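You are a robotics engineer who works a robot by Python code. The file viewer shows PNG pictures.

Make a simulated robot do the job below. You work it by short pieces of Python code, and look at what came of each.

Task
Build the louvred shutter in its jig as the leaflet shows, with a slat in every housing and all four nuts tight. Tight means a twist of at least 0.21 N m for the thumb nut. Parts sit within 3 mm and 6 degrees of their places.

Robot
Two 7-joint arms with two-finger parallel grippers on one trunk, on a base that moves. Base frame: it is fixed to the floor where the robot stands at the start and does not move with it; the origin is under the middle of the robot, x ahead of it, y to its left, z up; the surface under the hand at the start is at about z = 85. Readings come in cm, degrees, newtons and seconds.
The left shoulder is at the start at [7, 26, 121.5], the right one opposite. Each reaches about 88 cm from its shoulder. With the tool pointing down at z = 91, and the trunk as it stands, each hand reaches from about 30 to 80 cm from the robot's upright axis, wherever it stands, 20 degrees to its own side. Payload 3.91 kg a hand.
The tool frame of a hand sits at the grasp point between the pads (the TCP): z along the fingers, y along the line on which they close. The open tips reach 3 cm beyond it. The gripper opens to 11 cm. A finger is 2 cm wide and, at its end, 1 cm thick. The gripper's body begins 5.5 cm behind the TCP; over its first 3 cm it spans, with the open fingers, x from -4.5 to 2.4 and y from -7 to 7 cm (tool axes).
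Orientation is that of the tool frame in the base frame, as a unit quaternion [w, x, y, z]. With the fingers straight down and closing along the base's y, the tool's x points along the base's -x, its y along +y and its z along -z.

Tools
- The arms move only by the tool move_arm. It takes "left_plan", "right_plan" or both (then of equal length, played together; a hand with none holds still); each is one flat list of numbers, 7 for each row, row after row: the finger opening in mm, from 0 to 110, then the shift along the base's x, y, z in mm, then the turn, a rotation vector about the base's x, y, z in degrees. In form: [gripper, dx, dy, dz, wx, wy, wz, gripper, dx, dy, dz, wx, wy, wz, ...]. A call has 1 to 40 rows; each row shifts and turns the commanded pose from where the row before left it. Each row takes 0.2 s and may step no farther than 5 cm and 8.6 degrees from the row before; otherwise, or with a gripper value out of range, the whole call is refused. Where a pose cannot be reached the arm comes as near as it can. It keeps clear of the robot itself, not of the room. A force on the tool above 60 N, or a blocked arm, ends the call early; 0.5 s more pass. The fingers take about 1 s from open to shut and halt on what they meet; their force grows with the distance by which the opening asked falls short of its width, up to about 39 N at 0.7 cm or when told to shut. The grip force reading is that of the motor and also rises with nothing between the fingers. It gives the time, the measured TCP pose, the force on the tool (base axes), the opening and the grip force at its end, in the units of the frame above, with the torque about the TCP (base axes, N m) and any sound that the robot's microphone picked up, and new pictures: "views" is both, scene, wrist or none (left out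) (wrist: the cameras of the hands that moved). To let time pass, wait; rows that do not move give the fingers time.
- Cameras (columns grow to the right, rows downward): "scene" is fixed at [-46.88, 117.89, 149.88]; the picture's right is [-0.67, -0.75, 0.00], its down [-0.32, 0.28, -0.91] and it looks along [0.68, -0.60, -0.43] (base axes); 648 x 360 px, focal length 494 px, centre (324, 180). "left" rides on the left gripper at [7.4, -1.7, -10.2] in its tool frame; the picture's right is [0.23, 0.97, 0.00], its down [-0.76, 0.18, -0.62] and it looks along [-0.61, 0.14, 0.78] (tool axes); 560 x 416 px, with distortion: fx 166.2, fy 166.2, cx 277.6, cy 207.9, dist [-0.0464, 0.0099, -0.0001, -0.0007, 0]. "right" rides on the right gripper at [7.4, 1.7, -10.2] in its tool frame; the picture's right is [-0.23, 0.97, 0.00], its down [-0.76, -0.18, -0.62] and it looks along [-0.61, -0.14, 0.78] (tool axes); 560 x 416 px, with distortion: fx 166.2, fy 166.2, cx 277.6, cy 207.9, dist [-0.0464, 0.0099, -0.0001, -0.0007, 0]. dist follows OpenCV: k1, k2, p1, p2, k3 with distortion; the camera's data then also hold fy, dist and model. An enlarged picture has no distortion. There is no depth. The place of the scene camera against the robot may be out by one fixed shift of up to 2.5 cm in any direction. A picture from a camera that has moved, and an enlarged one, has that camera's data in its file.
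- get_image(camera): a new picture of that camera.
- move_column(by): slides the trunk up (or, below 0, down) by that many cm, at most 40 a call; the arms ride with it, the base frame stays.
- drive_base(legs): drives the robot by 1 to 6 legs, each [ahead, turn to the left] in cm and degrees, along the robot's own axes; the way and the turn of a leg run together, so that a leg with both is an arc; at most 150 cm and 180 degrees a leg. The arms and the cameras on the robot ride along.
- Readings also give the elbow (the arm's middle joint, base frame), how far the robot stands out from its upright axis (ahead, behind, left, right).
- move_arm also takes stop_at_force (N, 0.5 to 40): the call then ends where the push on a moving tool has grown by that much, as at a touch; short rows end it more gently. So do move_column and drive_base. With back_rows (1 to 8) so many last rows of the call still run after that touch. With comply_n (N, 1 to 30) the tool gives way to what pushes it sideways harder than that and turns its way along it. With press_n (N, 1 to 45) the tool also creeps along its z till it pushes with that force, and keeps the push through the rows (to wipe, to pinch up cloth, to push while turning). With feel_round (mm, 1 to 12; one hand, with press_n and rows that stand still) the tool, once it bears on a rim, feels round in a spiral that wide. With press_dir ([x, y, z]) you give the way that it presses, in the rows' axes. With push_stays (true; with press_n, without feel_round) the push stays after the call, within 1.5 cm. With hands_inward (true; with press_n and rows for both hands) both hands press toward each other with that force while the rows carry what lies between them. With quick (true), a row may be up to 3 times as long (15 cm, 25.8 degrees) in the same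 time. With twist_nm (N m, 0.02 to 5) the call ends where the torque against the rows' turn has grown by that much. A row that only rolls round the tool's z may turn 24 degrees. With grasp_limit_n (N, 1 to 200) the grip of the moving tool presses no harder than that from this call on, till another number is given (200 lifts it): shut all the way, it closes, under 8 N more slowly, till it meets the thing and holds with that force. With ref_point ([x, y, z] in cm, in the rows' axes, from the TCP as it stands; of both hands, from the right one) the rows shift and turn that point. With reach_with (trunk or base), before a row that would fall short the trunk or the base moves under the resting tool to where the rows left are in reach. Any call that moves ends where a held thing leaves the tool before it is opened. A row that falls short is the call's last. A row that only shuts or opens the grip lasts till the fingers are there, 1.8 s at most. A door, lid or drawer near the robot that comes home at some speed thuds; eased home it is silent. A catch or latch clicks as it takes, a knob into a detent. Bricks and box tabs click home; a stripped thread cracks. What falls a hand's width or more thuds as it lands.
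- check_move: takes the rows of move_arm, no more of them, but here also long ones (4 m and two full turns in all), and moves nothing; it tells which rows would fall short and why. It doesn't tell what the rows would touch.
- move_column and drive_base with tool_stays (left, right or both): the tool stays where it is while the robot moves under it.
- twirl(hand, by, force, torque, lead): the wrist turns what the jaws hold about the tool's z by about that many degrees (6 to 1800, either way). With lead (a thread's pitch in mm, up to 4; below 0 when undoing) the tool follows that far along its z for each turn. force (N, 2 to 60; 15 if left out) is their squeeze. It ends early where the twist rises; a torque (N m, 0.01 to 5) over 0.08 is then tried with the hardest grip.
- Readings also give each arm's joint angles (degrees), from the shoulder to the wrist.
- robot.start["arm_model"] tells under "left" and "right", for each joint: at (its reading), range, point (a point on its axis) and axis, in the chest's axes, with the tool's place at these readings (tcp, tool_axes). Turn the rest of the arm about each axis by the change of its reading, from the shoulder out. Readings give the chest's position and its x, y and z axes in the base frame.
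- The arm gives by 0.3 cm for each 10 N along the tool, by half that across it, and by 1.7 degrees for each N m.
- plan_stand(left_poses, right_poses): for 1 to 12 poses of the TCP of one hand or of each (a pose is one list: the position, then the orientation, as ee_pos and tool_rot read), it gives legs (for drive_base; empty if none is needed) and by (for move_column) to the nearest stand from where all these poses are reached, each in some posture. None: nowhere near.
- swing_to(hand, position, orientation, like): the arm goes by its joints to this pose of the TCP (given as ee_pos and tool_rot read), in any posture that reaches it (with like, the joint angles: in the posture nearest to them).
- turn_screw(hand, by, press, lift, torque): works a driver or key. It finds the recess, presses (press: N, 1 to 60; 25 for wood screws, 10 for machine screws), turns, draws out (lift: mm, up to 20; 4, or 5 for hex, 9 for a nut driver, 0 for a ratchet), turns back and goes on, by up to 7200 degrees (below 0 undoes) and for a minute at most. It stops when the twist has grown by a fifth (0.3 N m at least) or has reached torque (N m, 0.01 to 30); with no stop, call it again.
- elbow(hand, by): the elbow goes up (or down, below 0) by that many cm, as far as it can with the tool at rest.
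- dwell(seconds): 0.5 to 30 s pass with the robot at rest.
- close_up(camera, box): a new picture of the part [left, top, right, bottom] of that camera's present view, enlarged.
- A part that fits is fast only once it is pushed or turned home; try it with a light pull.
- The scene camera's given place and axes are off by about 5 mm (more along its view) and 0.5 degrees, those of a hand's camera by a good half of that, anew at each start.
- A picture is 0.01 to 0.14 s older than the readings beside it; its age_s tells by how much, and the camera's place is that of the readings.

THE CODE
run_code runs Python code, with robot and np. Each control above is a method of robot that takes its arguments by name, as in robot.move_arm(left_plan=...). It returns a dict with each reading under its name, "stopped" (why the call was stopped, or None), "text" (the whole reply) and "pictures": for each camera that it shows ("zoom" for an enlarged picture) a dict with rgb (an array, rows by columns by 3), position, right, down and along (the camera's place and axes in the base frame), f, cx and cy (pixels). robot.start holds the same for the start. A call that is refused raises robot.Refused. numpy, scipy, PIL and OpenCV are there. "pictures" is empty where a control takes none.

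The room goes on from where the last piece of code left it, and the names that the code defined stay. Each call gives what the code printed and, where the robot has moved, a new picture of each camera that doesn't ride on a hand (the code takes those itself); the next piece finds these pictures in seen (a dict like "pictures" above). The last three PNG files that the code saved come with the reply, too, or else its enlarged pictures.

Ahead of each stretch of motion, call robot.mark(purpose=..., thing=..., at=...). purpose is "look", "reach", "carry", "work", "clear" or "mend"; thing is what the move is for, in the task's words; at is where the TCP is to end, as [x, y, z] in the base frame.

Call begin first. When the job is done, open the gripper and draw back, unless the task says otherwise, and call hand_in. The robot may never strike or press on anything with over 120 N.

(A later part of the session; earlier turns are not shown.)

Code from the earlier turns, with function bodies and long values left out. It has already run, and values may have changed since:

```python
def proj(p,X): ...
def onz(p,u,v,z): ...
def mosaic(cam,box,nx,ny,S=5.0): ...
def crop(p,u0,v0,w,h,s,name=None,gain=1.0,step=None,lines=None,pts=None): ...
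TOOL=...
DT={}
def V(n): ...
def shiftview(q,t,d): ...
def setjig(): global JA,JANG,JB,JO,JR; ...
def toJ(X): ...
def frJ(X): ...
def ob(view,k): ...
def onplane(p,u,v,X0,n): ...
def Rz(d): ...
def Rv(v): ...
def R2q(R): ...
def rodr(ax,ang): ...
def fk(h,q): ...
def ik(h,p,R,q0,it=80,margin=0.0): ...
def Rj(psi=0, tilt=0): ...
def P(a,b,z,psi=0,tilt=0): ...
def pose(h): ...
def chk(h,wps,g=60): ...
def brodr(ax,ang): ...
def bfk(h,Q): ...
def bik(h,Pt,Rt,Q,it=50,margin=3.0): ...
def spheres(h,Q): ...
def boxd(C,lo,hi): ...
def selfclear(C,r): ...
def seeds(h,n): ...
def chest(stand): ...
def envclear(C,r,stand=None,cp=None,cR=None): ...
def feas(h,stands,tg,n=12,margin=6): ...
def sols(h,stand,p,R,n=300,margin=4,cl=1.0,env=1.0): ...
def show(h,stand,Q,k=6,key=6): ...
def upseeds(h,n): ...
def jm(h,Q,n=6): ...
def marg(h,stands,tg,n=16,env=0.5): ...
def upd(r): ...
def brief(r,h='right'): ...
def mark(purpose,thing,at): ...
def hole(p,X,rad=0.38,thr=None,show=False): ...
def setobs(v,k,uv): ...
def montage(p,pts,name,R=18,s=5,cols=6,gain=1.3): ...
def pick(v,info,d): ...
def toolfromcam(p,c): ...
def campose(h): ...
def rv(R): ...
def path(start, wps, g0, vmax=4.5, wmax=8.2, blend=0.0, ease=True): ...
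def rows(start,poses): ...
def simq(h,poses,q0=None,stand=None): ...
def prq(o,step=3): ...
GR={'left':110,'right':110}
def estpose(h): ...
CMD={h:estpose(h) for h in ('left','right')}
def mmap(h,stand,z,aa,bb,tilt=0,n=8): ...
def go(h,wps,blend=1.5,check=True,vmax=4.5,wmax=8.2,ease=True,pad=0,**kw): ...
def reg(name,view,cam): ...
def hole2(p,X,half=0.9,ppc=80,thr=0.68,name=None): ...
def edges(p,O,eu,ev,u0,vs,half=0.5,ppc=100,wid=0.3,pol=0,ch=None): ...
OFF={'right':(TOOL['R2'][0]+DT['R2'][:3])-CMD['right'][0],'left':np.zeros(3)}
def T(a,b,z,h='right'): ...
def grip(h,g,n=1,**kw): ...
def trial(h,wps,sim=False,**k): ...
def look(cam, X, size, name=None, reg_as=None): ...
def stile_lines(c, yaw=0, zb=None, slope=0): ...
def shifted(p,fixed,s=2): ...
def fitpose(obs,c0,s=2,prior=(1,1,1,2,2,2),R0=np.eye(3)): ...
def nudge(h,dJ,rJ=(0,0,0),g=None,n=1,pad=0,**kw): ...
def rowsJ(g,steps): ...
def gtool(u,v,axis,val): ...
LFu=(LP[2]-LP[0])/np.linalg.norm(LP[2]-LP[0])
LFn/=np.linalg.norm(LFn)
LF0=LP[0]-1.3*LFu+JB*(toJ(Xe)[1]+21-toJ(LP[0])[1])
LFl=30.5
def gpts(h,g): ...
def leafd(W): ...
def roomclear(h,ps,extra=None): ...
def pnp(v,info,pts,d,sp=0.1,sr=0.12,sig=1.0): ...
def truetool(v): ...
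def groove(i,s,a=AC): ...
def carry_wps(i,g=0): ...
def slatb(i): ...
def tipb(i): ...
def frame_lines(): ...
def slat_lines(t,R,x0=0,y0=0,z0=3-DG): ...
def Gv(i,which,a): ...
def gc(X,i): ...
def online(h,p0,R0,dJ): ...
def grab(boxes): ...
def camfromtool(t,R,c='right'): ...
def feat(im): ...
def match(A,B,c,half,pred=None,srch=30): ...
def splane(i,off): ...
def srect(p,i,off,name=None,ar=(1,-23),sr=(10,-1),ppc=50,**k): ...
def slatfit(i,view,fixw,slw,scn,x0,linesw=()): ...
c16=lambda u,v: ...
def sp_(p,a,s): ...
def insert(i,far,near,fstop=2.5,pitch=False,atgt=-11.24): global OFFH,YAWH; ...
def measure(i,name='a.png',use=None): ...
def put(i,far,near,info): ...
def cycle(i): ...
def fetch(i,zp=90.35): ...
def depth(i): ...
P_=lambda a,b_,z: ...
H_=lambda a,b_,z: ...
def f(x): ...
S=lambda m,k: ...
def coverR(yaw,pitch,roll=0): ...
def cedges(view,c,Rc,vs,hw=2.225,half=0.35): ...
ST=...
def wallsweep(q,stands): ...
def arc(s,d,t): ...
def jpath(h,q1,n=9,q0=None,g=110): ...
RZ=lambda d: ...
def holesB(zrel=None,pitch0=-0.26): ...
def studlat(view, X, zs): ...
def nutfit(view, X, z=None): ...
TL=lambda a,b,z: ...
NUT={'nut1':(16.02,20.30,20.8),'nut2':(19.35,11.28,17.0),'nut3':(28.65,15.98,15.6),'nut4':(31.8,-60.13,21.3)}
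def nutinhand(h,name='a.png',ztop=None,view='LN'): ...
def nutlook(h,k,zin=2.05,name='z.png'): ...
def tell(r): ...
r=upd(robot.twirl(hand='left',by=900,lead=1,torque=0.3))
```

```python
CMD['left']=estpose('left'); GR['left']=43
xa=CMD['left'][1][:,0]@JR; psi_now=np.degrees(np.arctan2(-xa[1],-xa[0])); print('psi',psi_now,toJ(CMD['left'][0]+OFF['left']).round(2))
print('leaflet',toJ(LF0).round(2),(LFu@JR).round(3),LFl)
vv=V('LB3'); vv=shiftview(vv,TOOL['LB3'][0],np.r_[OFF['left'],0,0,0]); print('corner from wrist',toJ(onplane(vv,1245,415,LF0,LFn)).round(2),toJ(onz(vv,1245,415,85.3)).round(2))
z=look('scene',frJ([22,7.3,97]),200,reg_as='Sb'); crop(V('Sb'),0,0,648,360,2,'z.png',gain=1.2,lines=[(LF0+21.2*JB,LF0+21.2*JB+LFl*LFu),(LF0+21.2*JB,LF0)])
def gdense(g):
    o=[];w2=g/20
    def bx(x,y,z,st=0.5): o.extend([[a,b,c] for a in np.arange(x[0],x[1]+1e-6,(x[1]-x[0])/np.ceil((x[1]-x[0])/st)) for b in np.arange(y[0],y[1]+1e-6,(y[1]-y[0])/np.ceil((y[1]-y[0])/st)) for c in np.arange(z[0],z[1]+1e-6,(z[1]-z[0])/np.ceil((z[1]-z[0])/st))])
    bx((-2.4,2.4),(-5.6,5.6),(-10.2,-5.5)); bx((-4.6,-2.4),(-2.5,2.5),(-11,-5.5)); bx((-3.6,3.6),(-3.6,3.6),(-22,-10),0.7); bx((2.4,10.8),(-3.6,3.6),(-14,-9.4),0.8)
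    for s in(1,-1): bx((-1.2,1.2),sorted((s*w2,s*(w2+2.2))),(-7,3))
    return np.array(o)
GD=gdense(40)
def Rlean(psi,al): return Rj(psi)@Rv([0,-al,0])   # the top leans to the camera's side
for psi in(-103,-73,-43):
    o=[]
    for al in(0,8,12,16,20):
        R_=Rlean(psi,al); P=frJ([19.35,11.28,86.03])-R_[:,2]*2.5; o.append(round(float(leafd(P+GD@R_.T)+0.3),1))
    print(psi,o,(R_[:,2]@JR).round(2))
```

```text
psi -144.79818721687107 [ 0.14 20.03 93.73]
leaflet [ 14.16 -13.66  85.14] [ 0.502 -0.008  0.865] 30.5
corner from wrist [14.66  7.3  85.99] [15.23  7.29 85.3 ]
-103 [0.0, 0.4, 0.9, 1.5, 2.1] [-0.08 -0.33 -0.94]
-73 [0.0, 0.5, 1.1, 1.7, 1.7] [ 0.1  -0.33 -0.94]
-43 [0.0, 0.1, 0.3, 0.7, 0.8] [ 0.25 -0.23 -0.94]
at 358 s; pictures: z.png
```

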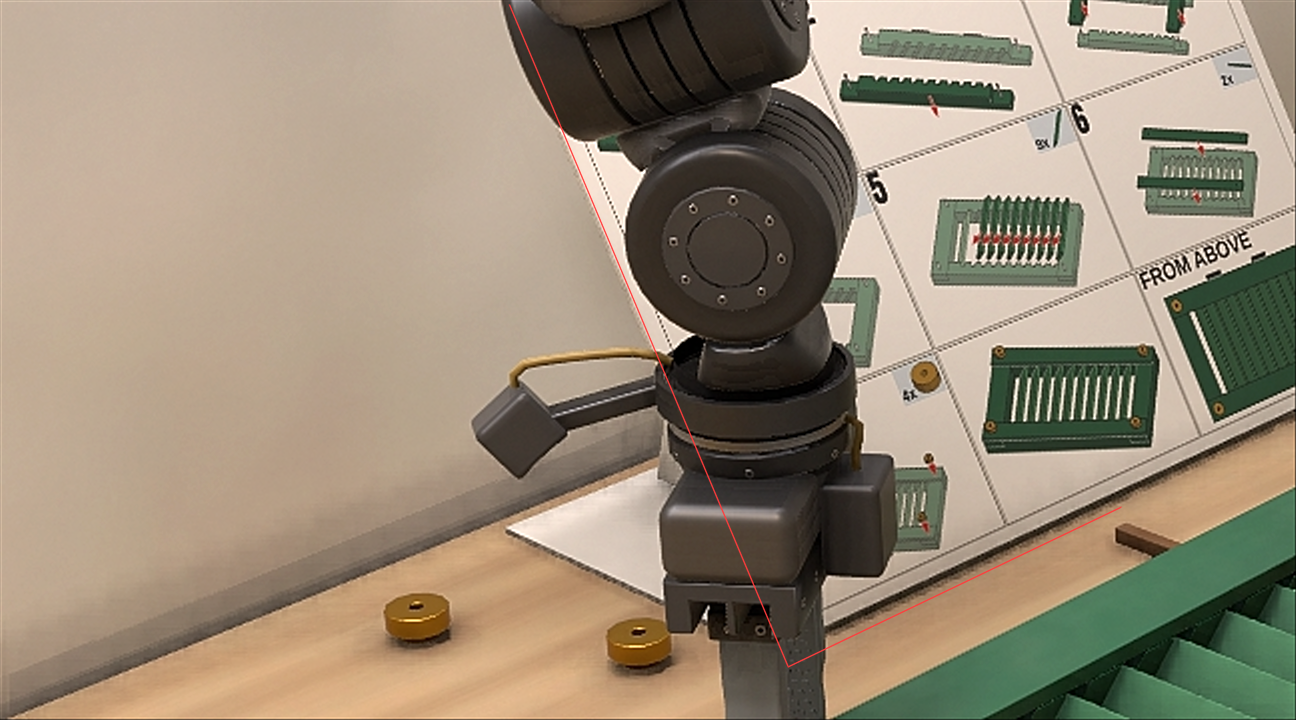

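```python
OFF['left']=JR@np.array([-0.1,-0.05,0.2])
a_,b_,_=NUT['nut2']; RN=Rlean(-73,16); C2=frJ([a_,b_,86.03]); PN=C2-RN[:,2]*2.6-OFF['left']; p0,R0=CMD['left']
w=[(p0+[0,0,2.2],R0,42,2.0),(PN-RN[:,2]*6.0+JR@[-1.2,0.8,0.3],RN,40),(PN-RN[:,2]*4.3,RN,40,1.8),(PN-RN[:,2]*2.0,RN,40,1.1)]
ps=path(CMD['left'],w,43,blend=0.6); cl=min(leafd(p_+OFF['left']+GD@R_.T) for p_,R_,g_ in ps); print(trial('left',w,sim=True,blend=0.6),cl)
print(chk('left',[(x[0],x[1]) for x in w]+[(PN,RN),(PN-RN[:,2]*6,RN),(TL(-22.5,21,96.5),Rlean(-82,16)),(TL(-22.5,21,94),Rlean(-82,16)),(TL(-22.5,20,94.1),Rj(-82))],g=40)['text'])
if cl>1.0:
    mark('reach','thumb nut',PN)
    r=go('left',w,blend=0.6)
    e=estpose('left'); print(((e[0]-(PN-RN[:,2]*2.0))@JR).round(2),(rv(e[1]@RN.T)@JR).round(2))
    p=robot.close_up(camera='left',box=[222,128,342,217])['pictures']['zoom']; reg('LN',p,'left'); DT['LN']=DT['LN']+np.r_[OFF['left'],0,0,0]; t1,R1e=truetool('LN')
    crop(V('LN'),0,0,560,416,2,'a.png',gain=1.2,pts=[frJ([a_,b_,86.5])]); print('wrist',nutfit(V('LN'),frJ([a_,b_,86.5])))
    z=look('scene',frJ([a_,b_,91.5]),110,reg_as='Sc'); crop(V('Sc'),0,0,648,360,2,'z.png',gain=1.3,pts=[t1+R1e@np.array([sx_,sy_,3.0]) for sx_ in(-1,1) for sy_ in(-2.08,2.08)])
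```

```text
0 [ -8.  96. -64. 116. -19. -19.  -4.] err 0.02 self 17.4 env 17.4 [  0.  30. 143.]
3 [ -5.  97. -60. 110. -23.  -8.  14.] err 0.00 self 17.4 env 18.2 [  0.  30. 143.]
6 [ -0.  93. -56. 100. -27.   1.  34.] err 0.00 self 17.4 env 16.9 [  0.  30. 141.]
9 [  4.  88. -52.  90. -30.   6.  53.] err 0.00 self 17.3 env 13.3 [  1.  30. 138.]
12 [  9.  80. -49.  81. -36.   6.  53.] err 0.00 self 17.1 env 9.5 [  1.  28. 133.]
14 [ 10.  78. -49.  78. -37.   5.  52.] err 0.01 self 16.9 env 8.6 [  1.  27. 131.]
15 rows: every row is in reach 1.8316716857625188
every row is in reach
stopped: None | t 361.5 | J [18.99 12.5  90.35] F [0.1, 0.7, 0.4] T [-0.01, 0.02, 0.02] w 4.09 gf 0.1 q [9.5, 77.6, -49.2, 77.7, -36.7, 6.0, 51.4]
left joints allow a turn about the tool's z of: [230.0, -150.0]
[-0.09 -0.05  0.15] [-0.2   0.11  0.12]
wrist (array([19.41, 11.12]), 1.371, 16.9, 26.7)
at 362 s; pictures: scene, a.png, z.png
```

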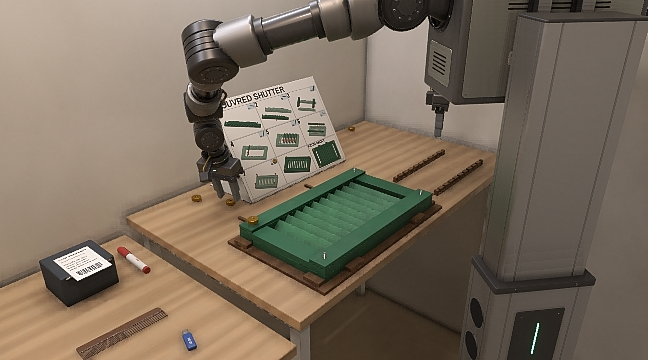

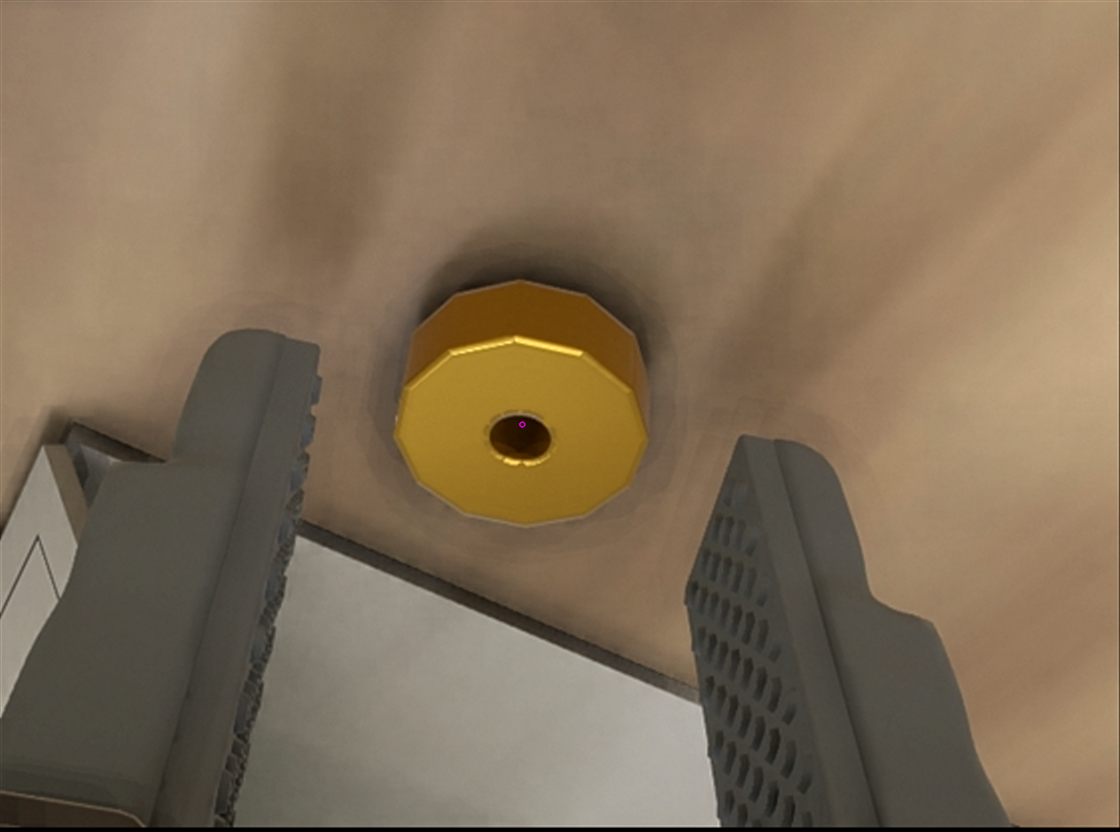

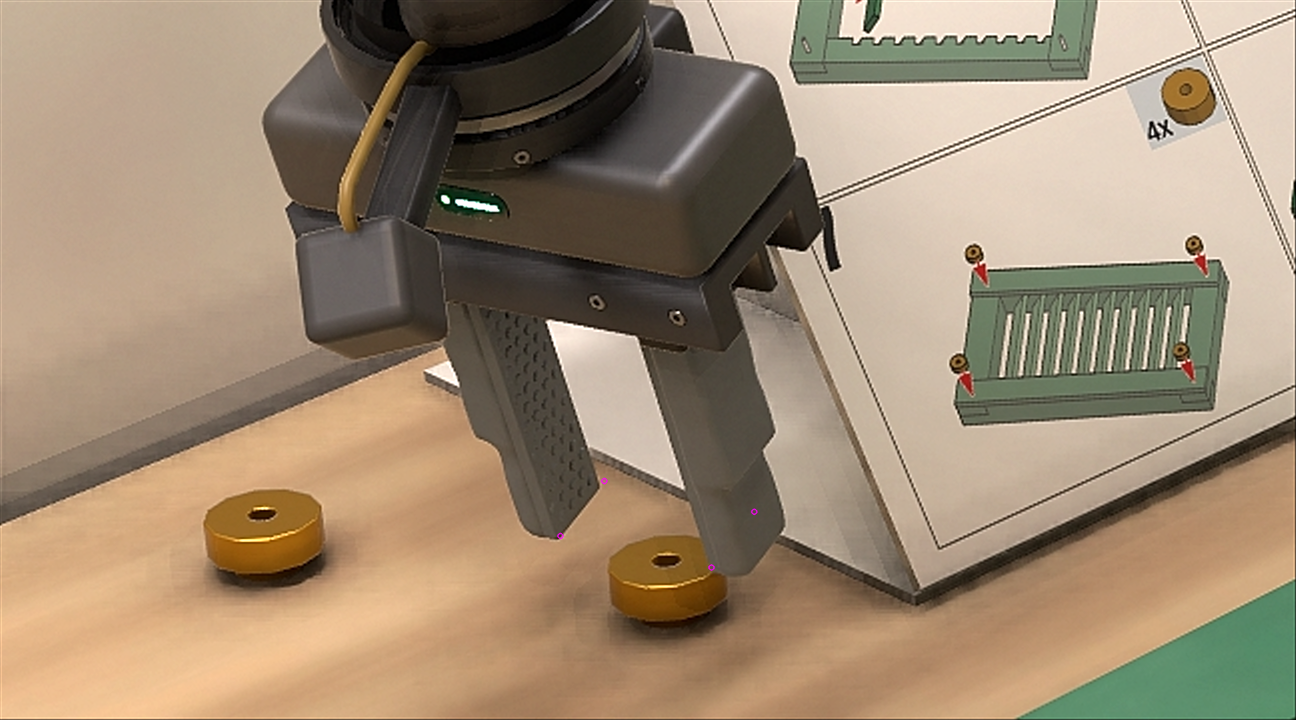

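```python
zJ=RN[:,2]@JR
steps=[(0.5*zJ+[0.07,-0.01,-0.02],(0,0,0)),(0.7*zJ,(0,0,0)),(0.5*zJ,(0,0,0)),(0.28*zJ,(0,0,0))]
r=upd(robot.move_arm(left_plan=rowsJ(40,steps),stop_at_force=3)); brief(r,'left')
if r['stopped'] is None: r=grip('left',0)
e=estpose('left'); CMD['left']=e; print(((e[0]-PN)@JR).round(2),(rv(e[1]@RN.T)@JR).round(2))
p=robot.close_up(camera='left',box=[222,128,342,217])['pictures']['zoom']; reg('LN',p,'left'); DT['LN']=DT['LN']+np.r_[OFF['left'],0,0,0]; t1,R1e=truetool('LN')
crop(V('LN'),0,0,560,416,2,'a.png',gain=1.2,pts=[frJ([a_,b_,86.5])]); 
z=look('scene',frJ([a_,b_,87.5]),54,reg_as='Sc'); crop(V('Sc'),0,0,648,360,2,'z.png',gain=1.3,pts=[t1+R1e@np.array([sx_,sy_,3.0]) for sx_ in(-1,1) for sy_ in(-1.42,1.42)])
hs=hole2(V('Sc'),frJ([a_,b_,86.5]),half=0.8,thr=0.7); hw=hole2(V('LN'),frJ([a_,b_,86.5]),half=0.8,thr=0.7); print([h_ and (round(h_[1],2),toJ(h_[2]).round(2)) for h_ in(hs,hw)])
```

```text
stopped: None | t 362.8 | J [19.35 12.15 88.39] F [0.2, 0.9, -0.2] T [-0.01, 0.02, 0.0] w 4.09 gf 0.0 q [11.2, 74.2, -49.7, 73.5, -37.6, 5.8, 48.8]
stopped: None | t 363.4 | J [19.33 12.11 88.41] F [0.9, 0.0, 0.3] T [0.06, -0.02, -0.02] w 2.68 gf 39.2 q [11.2, 74.2, -49.6, 73.6, -37.7, 5.8, 48.9]
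[ 0.09 -0.02  0.09] [-0.27  0.17  0.05]
[(0.61, array([19.42, 11.23, 86.5 ])), (0.67, array([19.49, 11.14, 86.5 ]))]
at 363 s; pictures: scene, a.png, z.png
```

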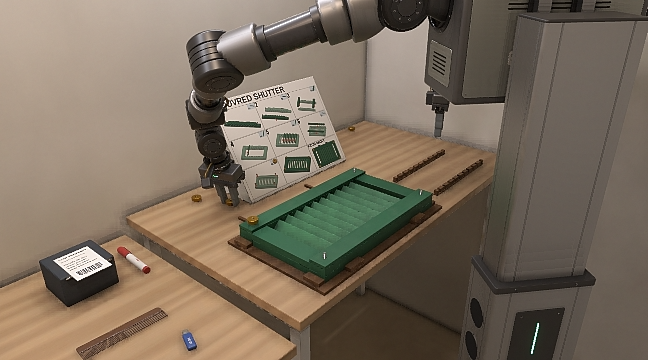

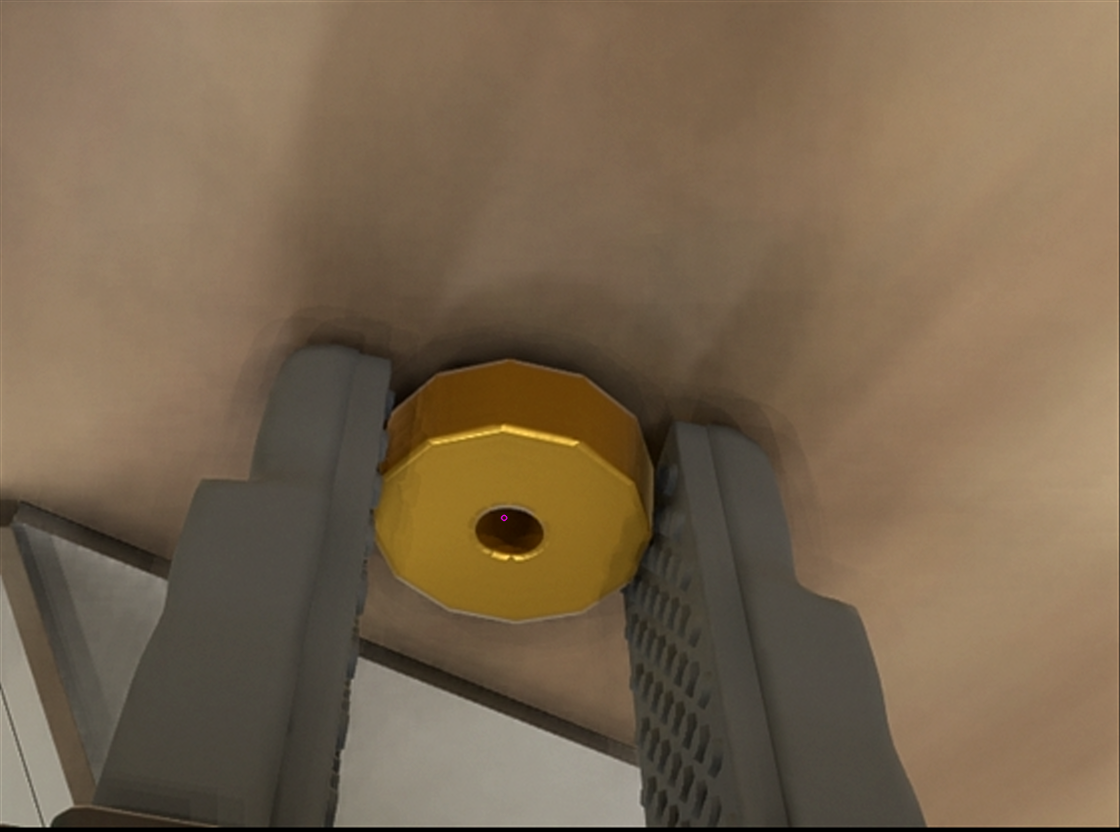

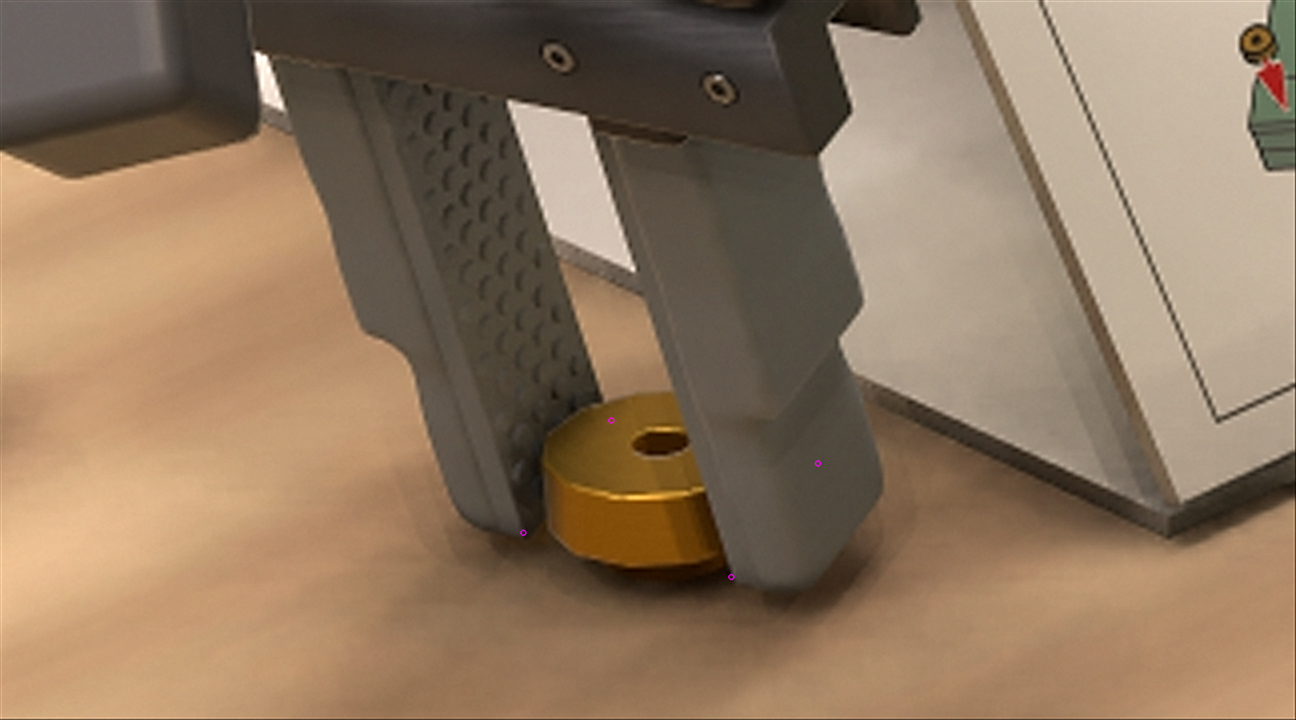

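```python
tt=t1+JR@np.array([-0.02,0.05,-0.05]); nloc=R1e.T@(frJ([19.42,11.23,86.5])-tt); nax=R1e.T@np.array([0,0,1.]); print(nloc.round(2),nax.round(3))
s_=ST['NL']; RS=Rz(-9)@R1e; NP=lambda a,b,z,R_: frJ([a,b,z])-R_@nloc-OFF['left']; p0,R0=CMD['left']
w=[(p0-R0[:,2]*2.6,R0,0,1.8),(NP(13,14.5,93.8,R0),R0,0),(NP(s_[0]+0.8,s_[1],94.7,RS),RS,0),(NP(s_[0],s_[1],94.3,RS),RS,0,1.2),(NP(s_[0],s_[1],93.25,RS),RS,0,0.6)]
ps=path(CMD['left'],w,0,blend=0.6,vmax=4.2); cl=min(leafd(p_+OFF['left']+GD@R_.T) for p_,R_,g_ in ps); print(trial('left',w,sim=True,blend=0.6,vmax=4.2),cl,leafd(p0+OFF['left']+GD@R0.T))
def nuthover(h,k,nloc,corners):
    s_=ST[k]; box=[222,128,342,217] if h=='left' else [213,128,333,217]
    m=mosaic(h,[170,90,390,250],2,2,S=5); reg('LW',m,h); DT['LW']=DT['LW']+np.r_[OFF[h],0,0,0]; t1,R1e=truetool('LW'); X=t1+R1e@nloc
    print('nut top by the readings',(toJ(X)-s_).round(2),'cmd-est',((CMD[h][0]+OFF[h]-t1)@JR).round(2))
    crop(V('LW'),250,150,650,480,1.8,'a.png',gain=1.3,pts=[frJ(c_) for c_ in corners]+[X,frJ(s_),frJ(s_-[0,0,1.32])])
    look('scene',frJ(s_+[0,0,0.6]),54,reg_as='Sc'); uv=proj(V('Sc'),frJ(s_+[0,0,0.6]))[0]; crop(V('Sc'),uv[0]-150,uv[1]-120,300,240,3,'z.png',gain=1.3,pts=[X,frJ(s_),frJ(s_-[0,0,1.32])])
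    h_=hole2(V('Sc'),X,half=0.8,thr=0.7); print('scene bore',h_ and (round(h_[1],2),(toJ(h_[2])-s_).round(2)))
mark('carry','thumb nut',frJ([s_[0],s_[1]+0.7,94.0]))
r=go('left',w,blend=0.6,vmax=4.2)
if r: nuthover('left','NL',nloc,[[s_[0]+x_,s_[1]+2.45,90.17] for x_ in(-2.22,2.22)]); print((rv(estpose('left')[1]@RS.T)@JR).round(2))
```

```text
[-0.18 -0.02  2.2 ] [-0.279 -0.004 -0.96 ]
0 [ 11.  76. -49.  76. -38.   6.  50.] err 0.00 self 16.8 env 8.0 [  1.  27. 130.]
3 [ -5.  93. -52.  98. -19.   4.  63.] err 0.01 self 17.4 env 16.0 [  0.  30. 140.]
6 [-13. 100. -68. 115.   6.  -7.  59.] err 0.00 self 17.3 env 18.2 [  0.  30. 144.]
9 [-21.  96. -84. 126.  29. -16.  40.] err 0.00 self 17.4 env 18.5 [ -0.  31. 142.]
12 [-31.  85. -96. 129.  53. -18.  17.] err 0.00 self 17.2 env 18.7 [ -4.  33. 136.]
15 [-31.  82. -96. 127.  53. -19.  16.] err 0.00 self 17.1 env 17.4 [ -5.  34. 134.]
16 rows: every row is in reach 1.5074080129305096 1.4181703315857388
stopped: None | t 366.9 | J [-22.51  20.8   95.2 ] F [0.3, -0.3, -0.8] T [-0.04, 0.0, 0.03] w 2.68 gf 39.0 q [-31.6, 82.1, -96.1, 126.6, 52.7, -18.9, 16.9]
left joints allow a turn about the tool's z of: [180.0, -150.0]
nut top by the readings [-0.03 -0.13  1.8 ] cmd-est [ 0.03  0.14 -0.04]
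scene bore (0.65, array([ 0.15, -0.03,  1.8 ]))
[0.27 0.01 0.15]
at 367 s; pictures: scene, a.png, z.png
```

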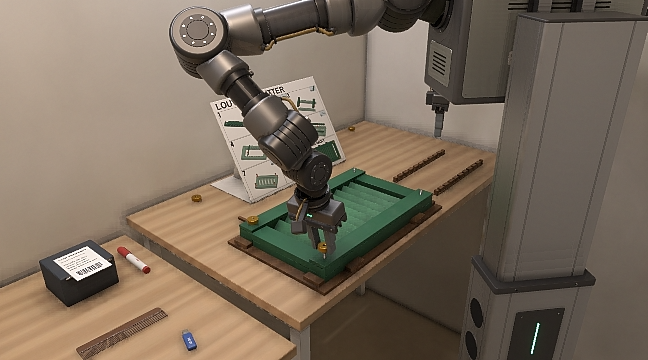

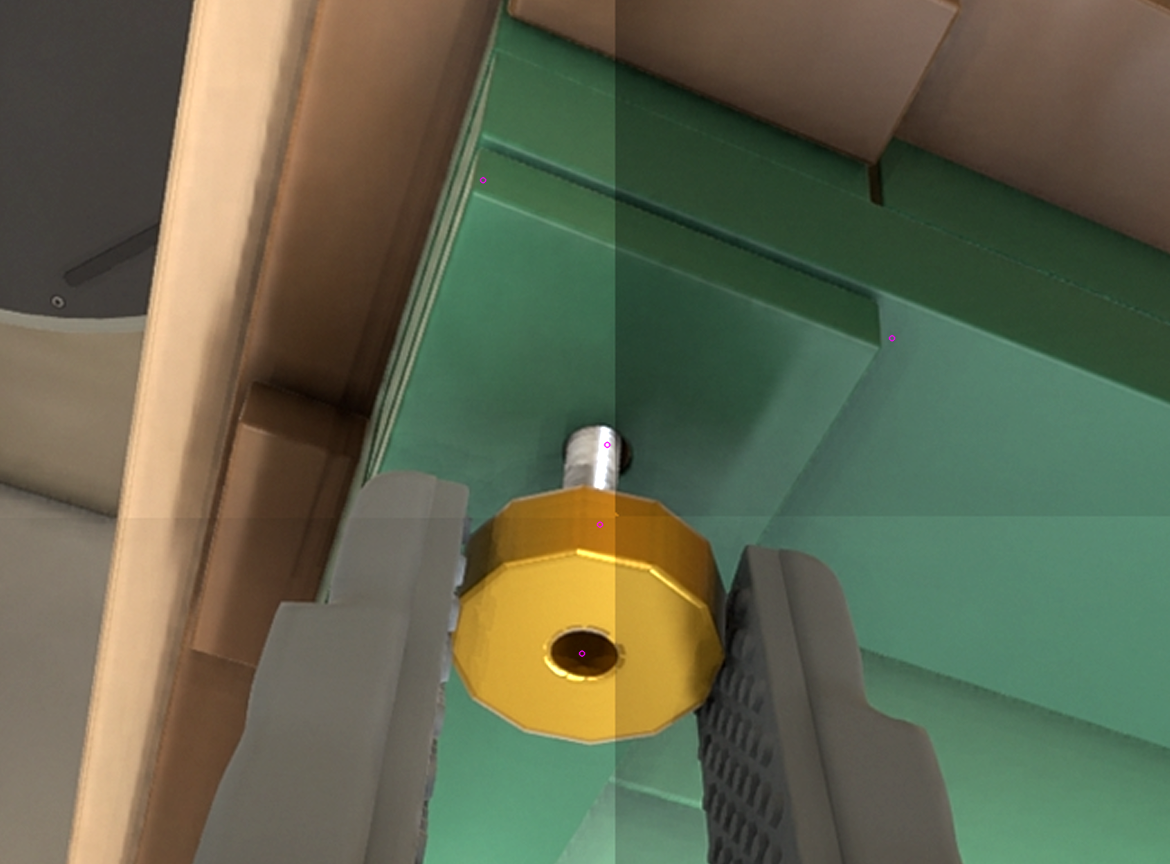

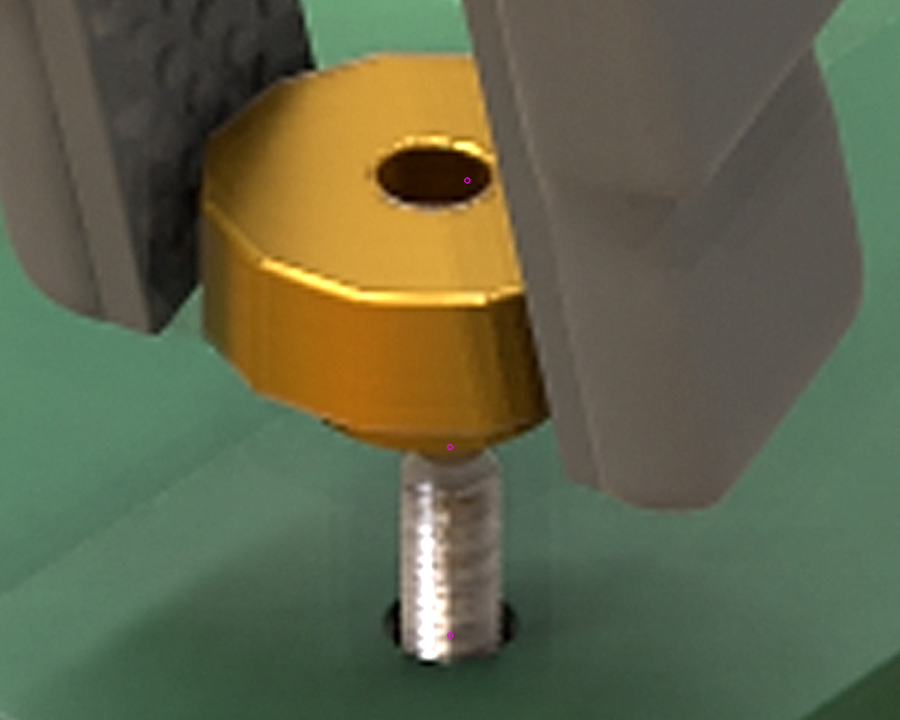

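```python
r=nudge('left',(-0.14,-0.03,-0.22),n=1,pad=1)
nuthover('left','NL',nloc,[[s_[0]+x_,s_[1]+2.45,90.17] for x_ in(-2.22,2.22)])
```

```text
stopped: None | t 367.6 | J [-22.66  20.91  95.03] F [0.2, 0.0, 1.0] T [0.01, -0.03, -0.02] w 2.68 gf 39.1 q [-31.6, 81.7, -96.0, 126.2, 52.8, -19.0, 16.9]
nut top by the readings [-0.23  0.01  1.63] cmd-est [ 0.09 -0.03 -0.09]
scene bore (0.66, array([-0.09,  0.08,  1.63]))
at 368 s; pictures: scene, a.png, z.png
```

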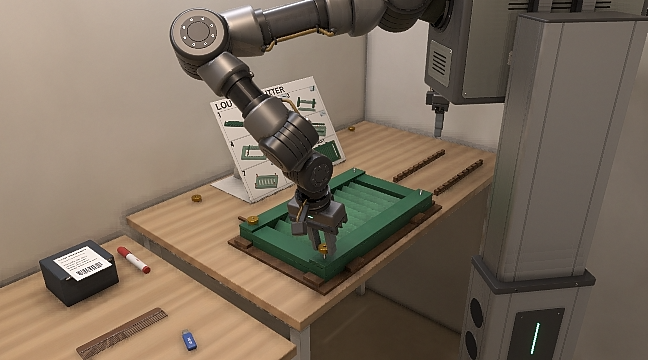

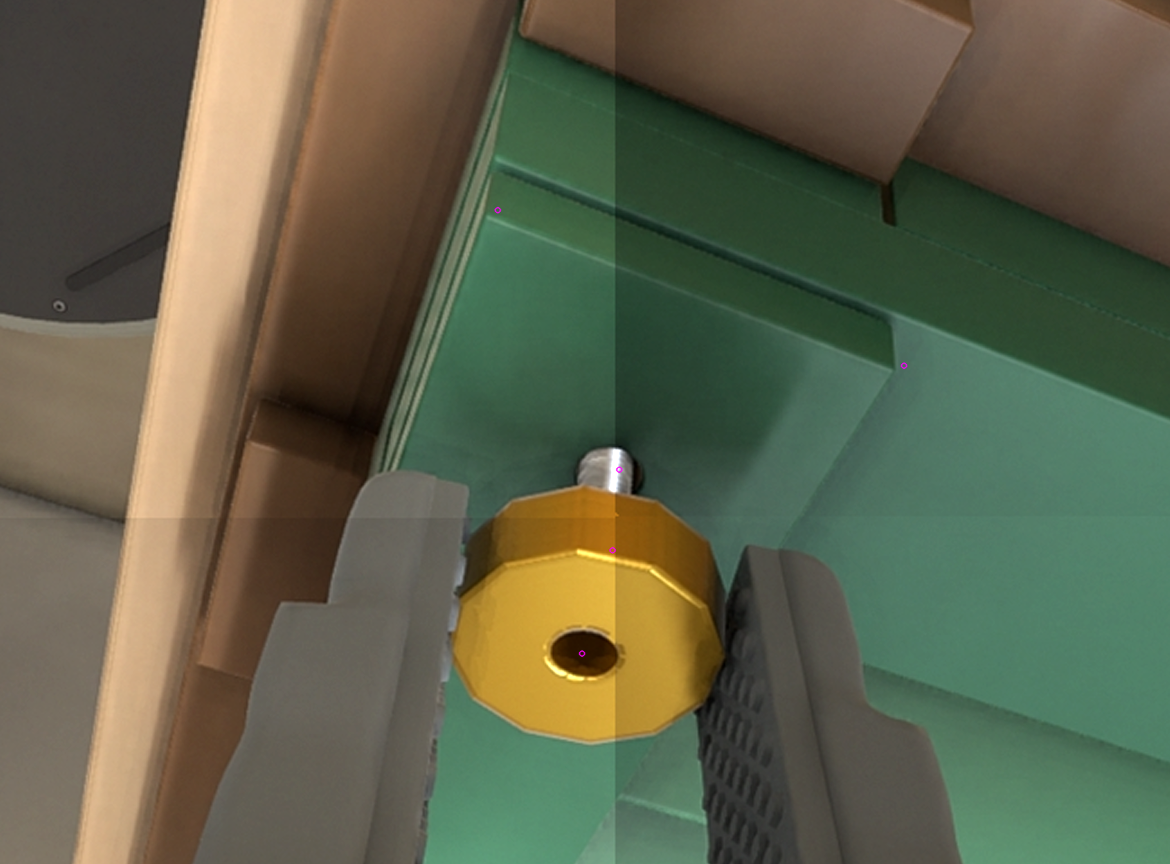

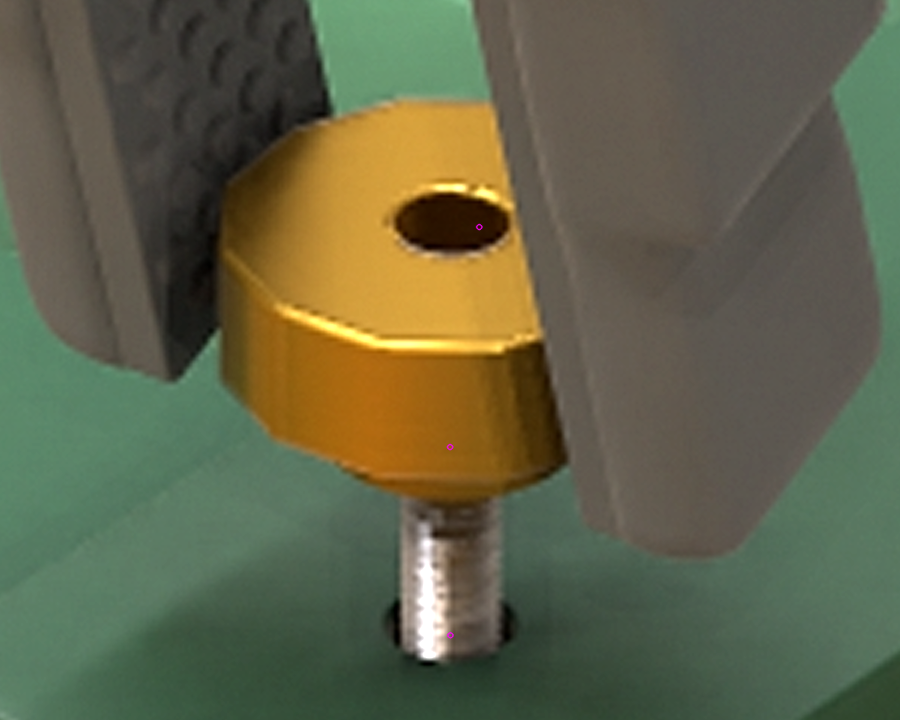

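```python
steps=[((0.03,-0.04,-0.15),(0,0,0)),((0,0,-0.25),(0,0,0)),((0,0,-0.3),(0,0,0)),((0,0,-0.25),(0,0,0)),((0,0,-0.15),(0,0,0))]
r=upd(robot.move_arm(left_plan=rowsJ(0,steps),stop_at_force=3)); brief(r,'left'); CMD['left']=estpose('left')
nuthover('left','NL',nloc,[[s_[0]+x_,s_[1]+2.45,90.17] for x_ in(-2.22,2.22)])
```

```text
stopped: stopped in row 5 (left hand): the force on the tool changed by as much as was asked; the commanded pose now lies on the row's line, as far along as the tool got | t 369.4 | J [-22.59  20.95  93.95] F [1.0, 1.5, -1.0] T [-0.02, -0.01, 0.0] w 2.68 gf 39.0 q [-30.7, 80.6, -95.3, 124.6, 51.3, -19.6, 18.1]
nut top by the readings [-0.11 -0.02  0.55] cmd-est [-0. -0.  0.]
scene bore (0.67, array([-0.07,  0.07,  0.55]))
at 369 s; pictures: scene, a.png, z.png
```

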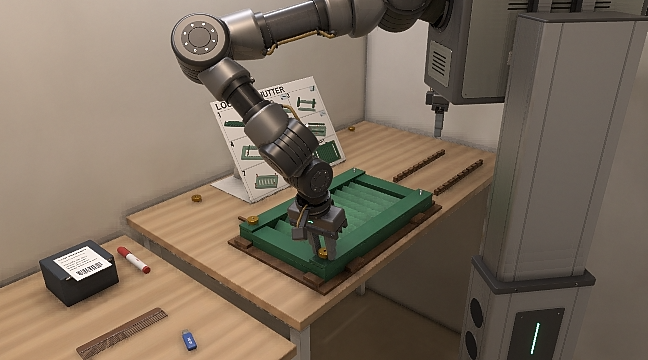

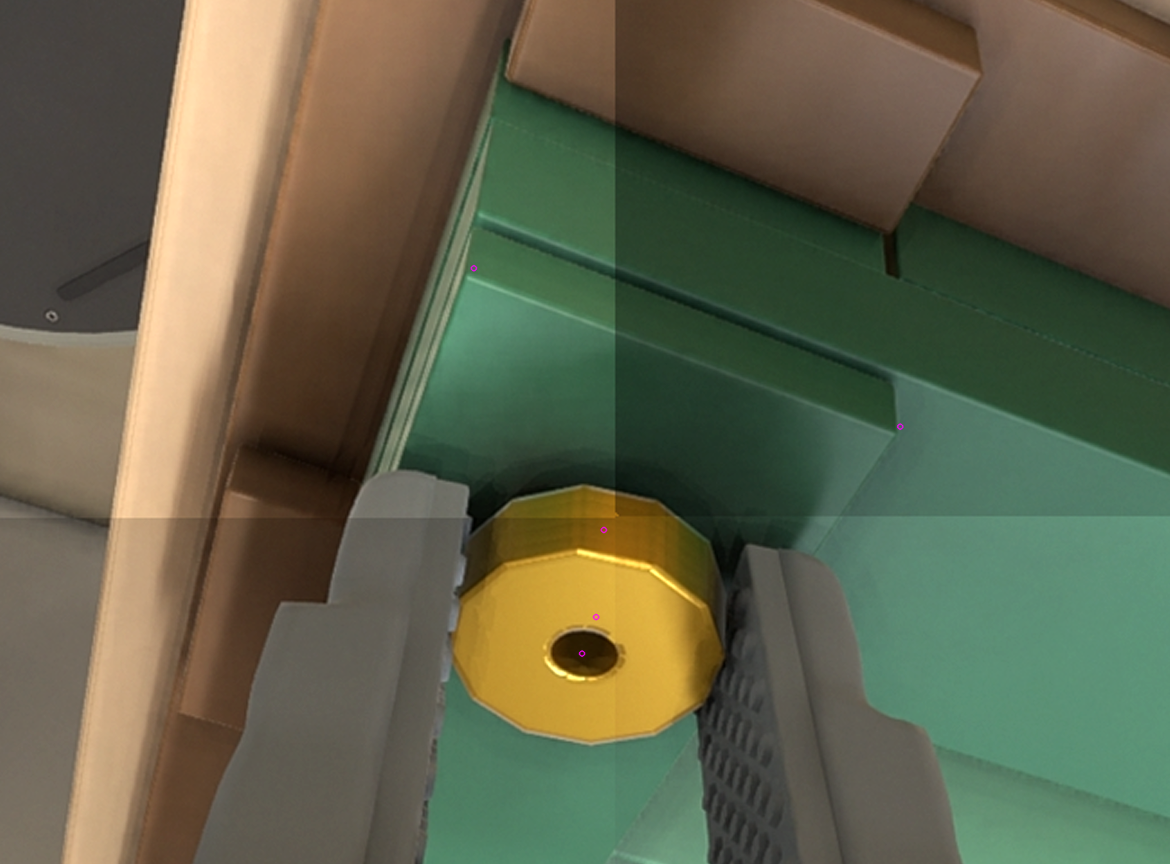

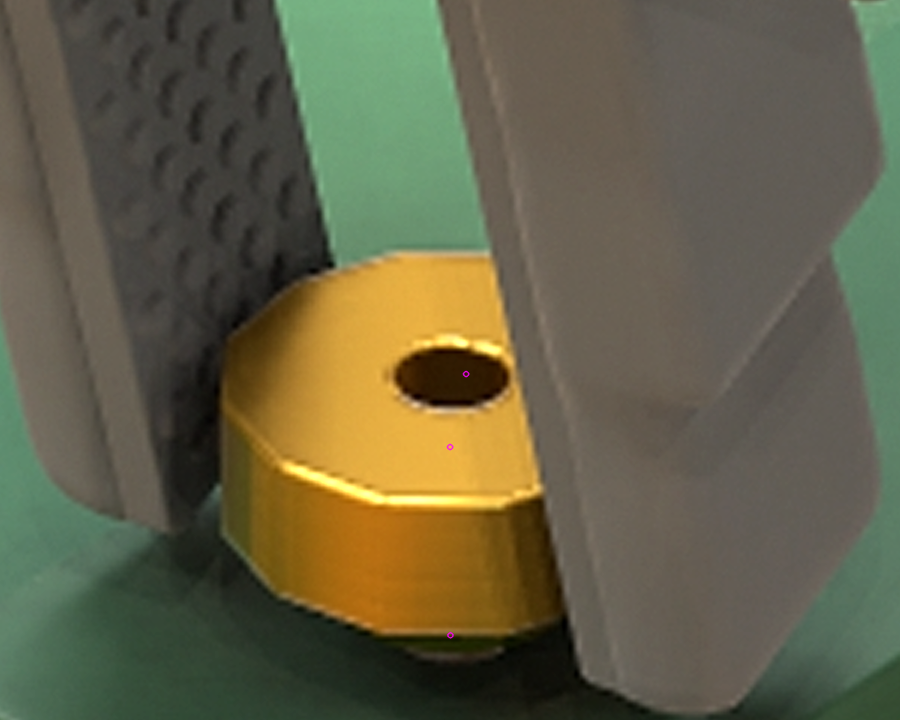

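```python
e=estpose('left'); top=e[0]+e[1]@nloc   # the nut's top in the hand's own readings
xa=e[1][:,1]@JR; psi_=np.degrees(np.arctan2(xa[1],xa[0]))-90; RU=Rj(psi_); PU=top+[0,0,2.05]
mark('work','thumb nut',PU+OFF['left'])
r=grip('left',38); CMD['left']=e
r=go('left',[(PU,RU,38)],wmax=5.5,pad=0)
e=estpose('left'); print(((e[0]-PU)@JR).round(2),(rv(e[1]@RU.T)@JR).round(2))
nutlook('left','NL'); c=nutinhand('left',ztop=2.05); print(nutfit(V('LN'),truetool('LN')[0]+truetool('LN')[1][:,2]*2.05))
```

```text
stopped: None | t 370.1 | J [-22.69  20.77  93.92] F [0.8, -0.4, -0.1] T [-0.01, -0.02, 0.02] w 3.8 gf 0.1 q [-30.8, 80.5, -95.4, 124.4, 51.4, -19.5, 18.0]
stopped: None | t 371.4 | J [-22.5   20.    93.86] F [0.0, -0.2, -0.3] T [0.01, 0.04, 0.01] w 3.8 gf 0.1 q [-25.5, 80.4, -92.2, 132.9, 41.2, -44.6, 18.6]
left joints allow a turn about the tool's z of: [190.0, -150.0]
[-0.07 -0.08 -0.03] [-0.18 -0.17 -0.04]
hand-stud [-0.18 -0.09  2.57] lean [ 0.17 -0.18]
bore (at hand z) [-0.04  0.04  0.52] | if on the axis: top z 91.97, sideways 0.01
bore in tool xy [0.07 0.12] dia 0.76 at z 2.05
(array([-22.44,  20.07]), 1.293, 8.0, 3.0)
at 371 s; pictures: scene, z.png, a.png
```

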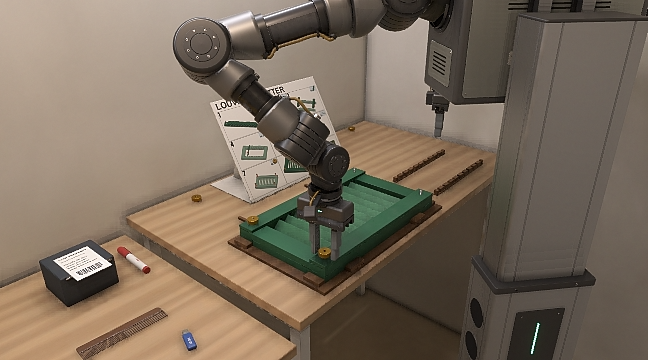

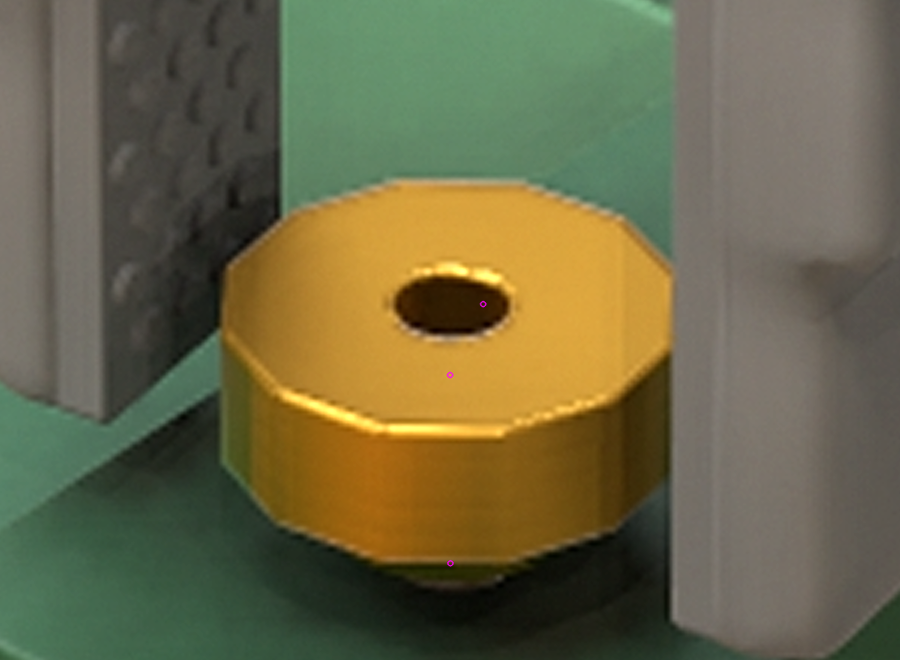

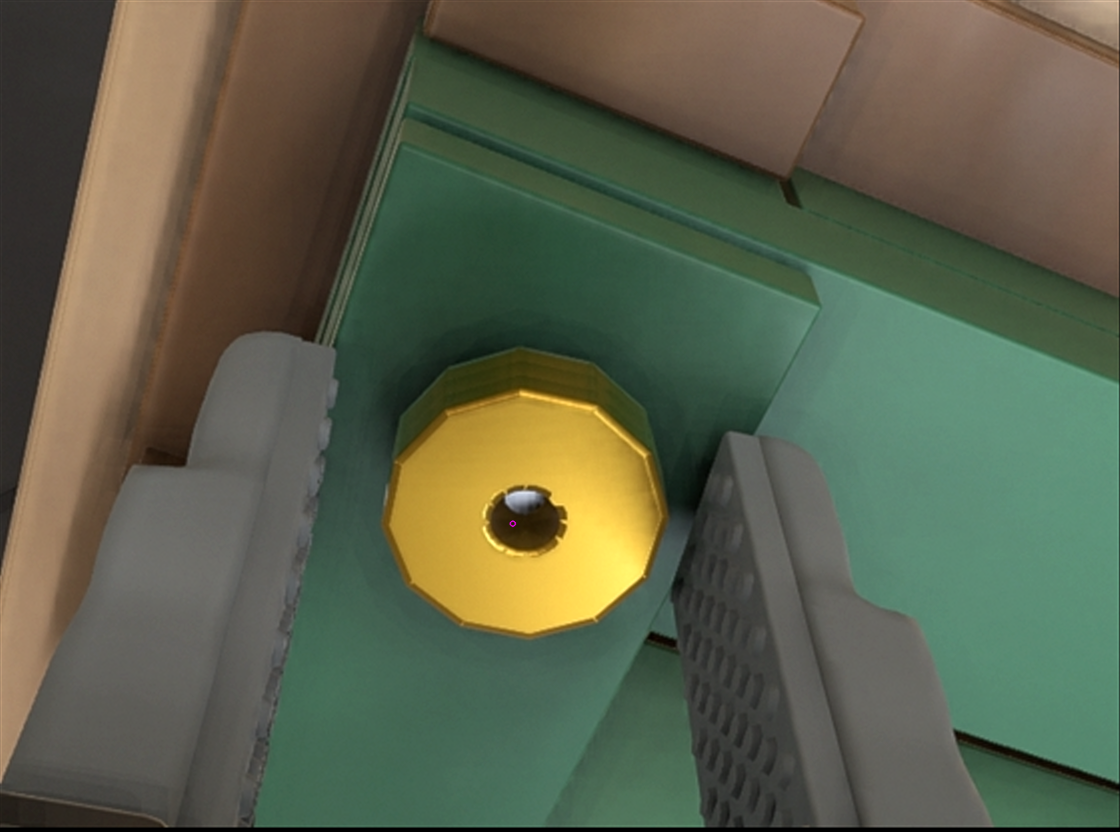

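```python
r=nudge('left',(0.06,0.03,0),g=0,n=1,pad=3)
def rundown(h,k,tq=0.3):
    tot=0
    for i in range(3):
        r=upd(robot.twirl(hand=h,by=1800 if i==0 else max(360,1900-tot),lead=1,torque=tq)); brief(r,h); tell(r); tot+=r['fingers rolled']
        e=estpose(h); print(' total',tot,'hand-stud',(toJ(e[0]+OFF[h])-ST[k]).round(2))
        c=nutinhand(h,ztop=2.05)
        if r['stopped'] or tot>1850 or np.abs(c).max()>0.2: break
    CMD[h]=estpose(h); GR[h]=r[h+'_gripper_width']*10; return r,tot
r,tot=rundown('left','NL'); nutlook('left','NL')
```

```text
stopped: None | t 372.8 | J [-22.56  20.25  93.85] F [-0.4, 0.0, 0.2] T [0.03, -0.01, 0.0] w 2.7 gf 38.4 q [-25.2, 80.6, -92.2, 132.8, 40.6, -44.6, 18.8]
stopped: None | t 432.4 | J [-22.45  20.1   93.38] F [-0.3, -0.9, -0.3] T [0.0, 0.0, -0.01] w 4.24 gf 0.1 q [-42.0, 80.3, -71.0, 132.3, 33.3, -45.1, -149.2]
['clock: 432.4', 'fingers rolled: 1070.0', 'strokes: 7'] {'stopped': None, 'clock': 432.4, 'fingers rolled': 1070.0, 'strokes': 7}
 total 1070.0 hand-stud [-0.05 -0.04  2.13]
bore in tool xy [-0.05  0.02] dia 0.73 at z 2.05
stopped: the twist at the wrist rose to the torque asked for | t 486.1 | J [-22.41  20.2   93.27] F [-0.8, 0.1, -0.2] T [0.03, 0.01, 0.01] w 4.31 gf 0.1 q [-45.3, 79.9, -66.7, 131.9, 31.6, -45.1, -78.9]
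['clock: 486.1', 'fingers rolled: 458.0', 'strokes: 6', 'stopped: the twist at the wrist rose to the torque asked for'] {'stopped': 'the twist at the wrist rose to the torque asked for', 'clock': 486.1, 'fingers rolled': 458.0, 'strokes': 6}
 total 1528.0 hand-stud [0.06 0.03 1.98]
bore in tool xy [-0.12  0.03] dia 0.66 at z 2.05
hand-stud [0.06 0.03 1.98] lean [-0.37  0.29]
bore (at hand z) [ 0.24 -0.14 -0.07] | if on the axis: top z 91.59, sideways -0.09
at 486 s; pictures: scene, a.png, z.png
```

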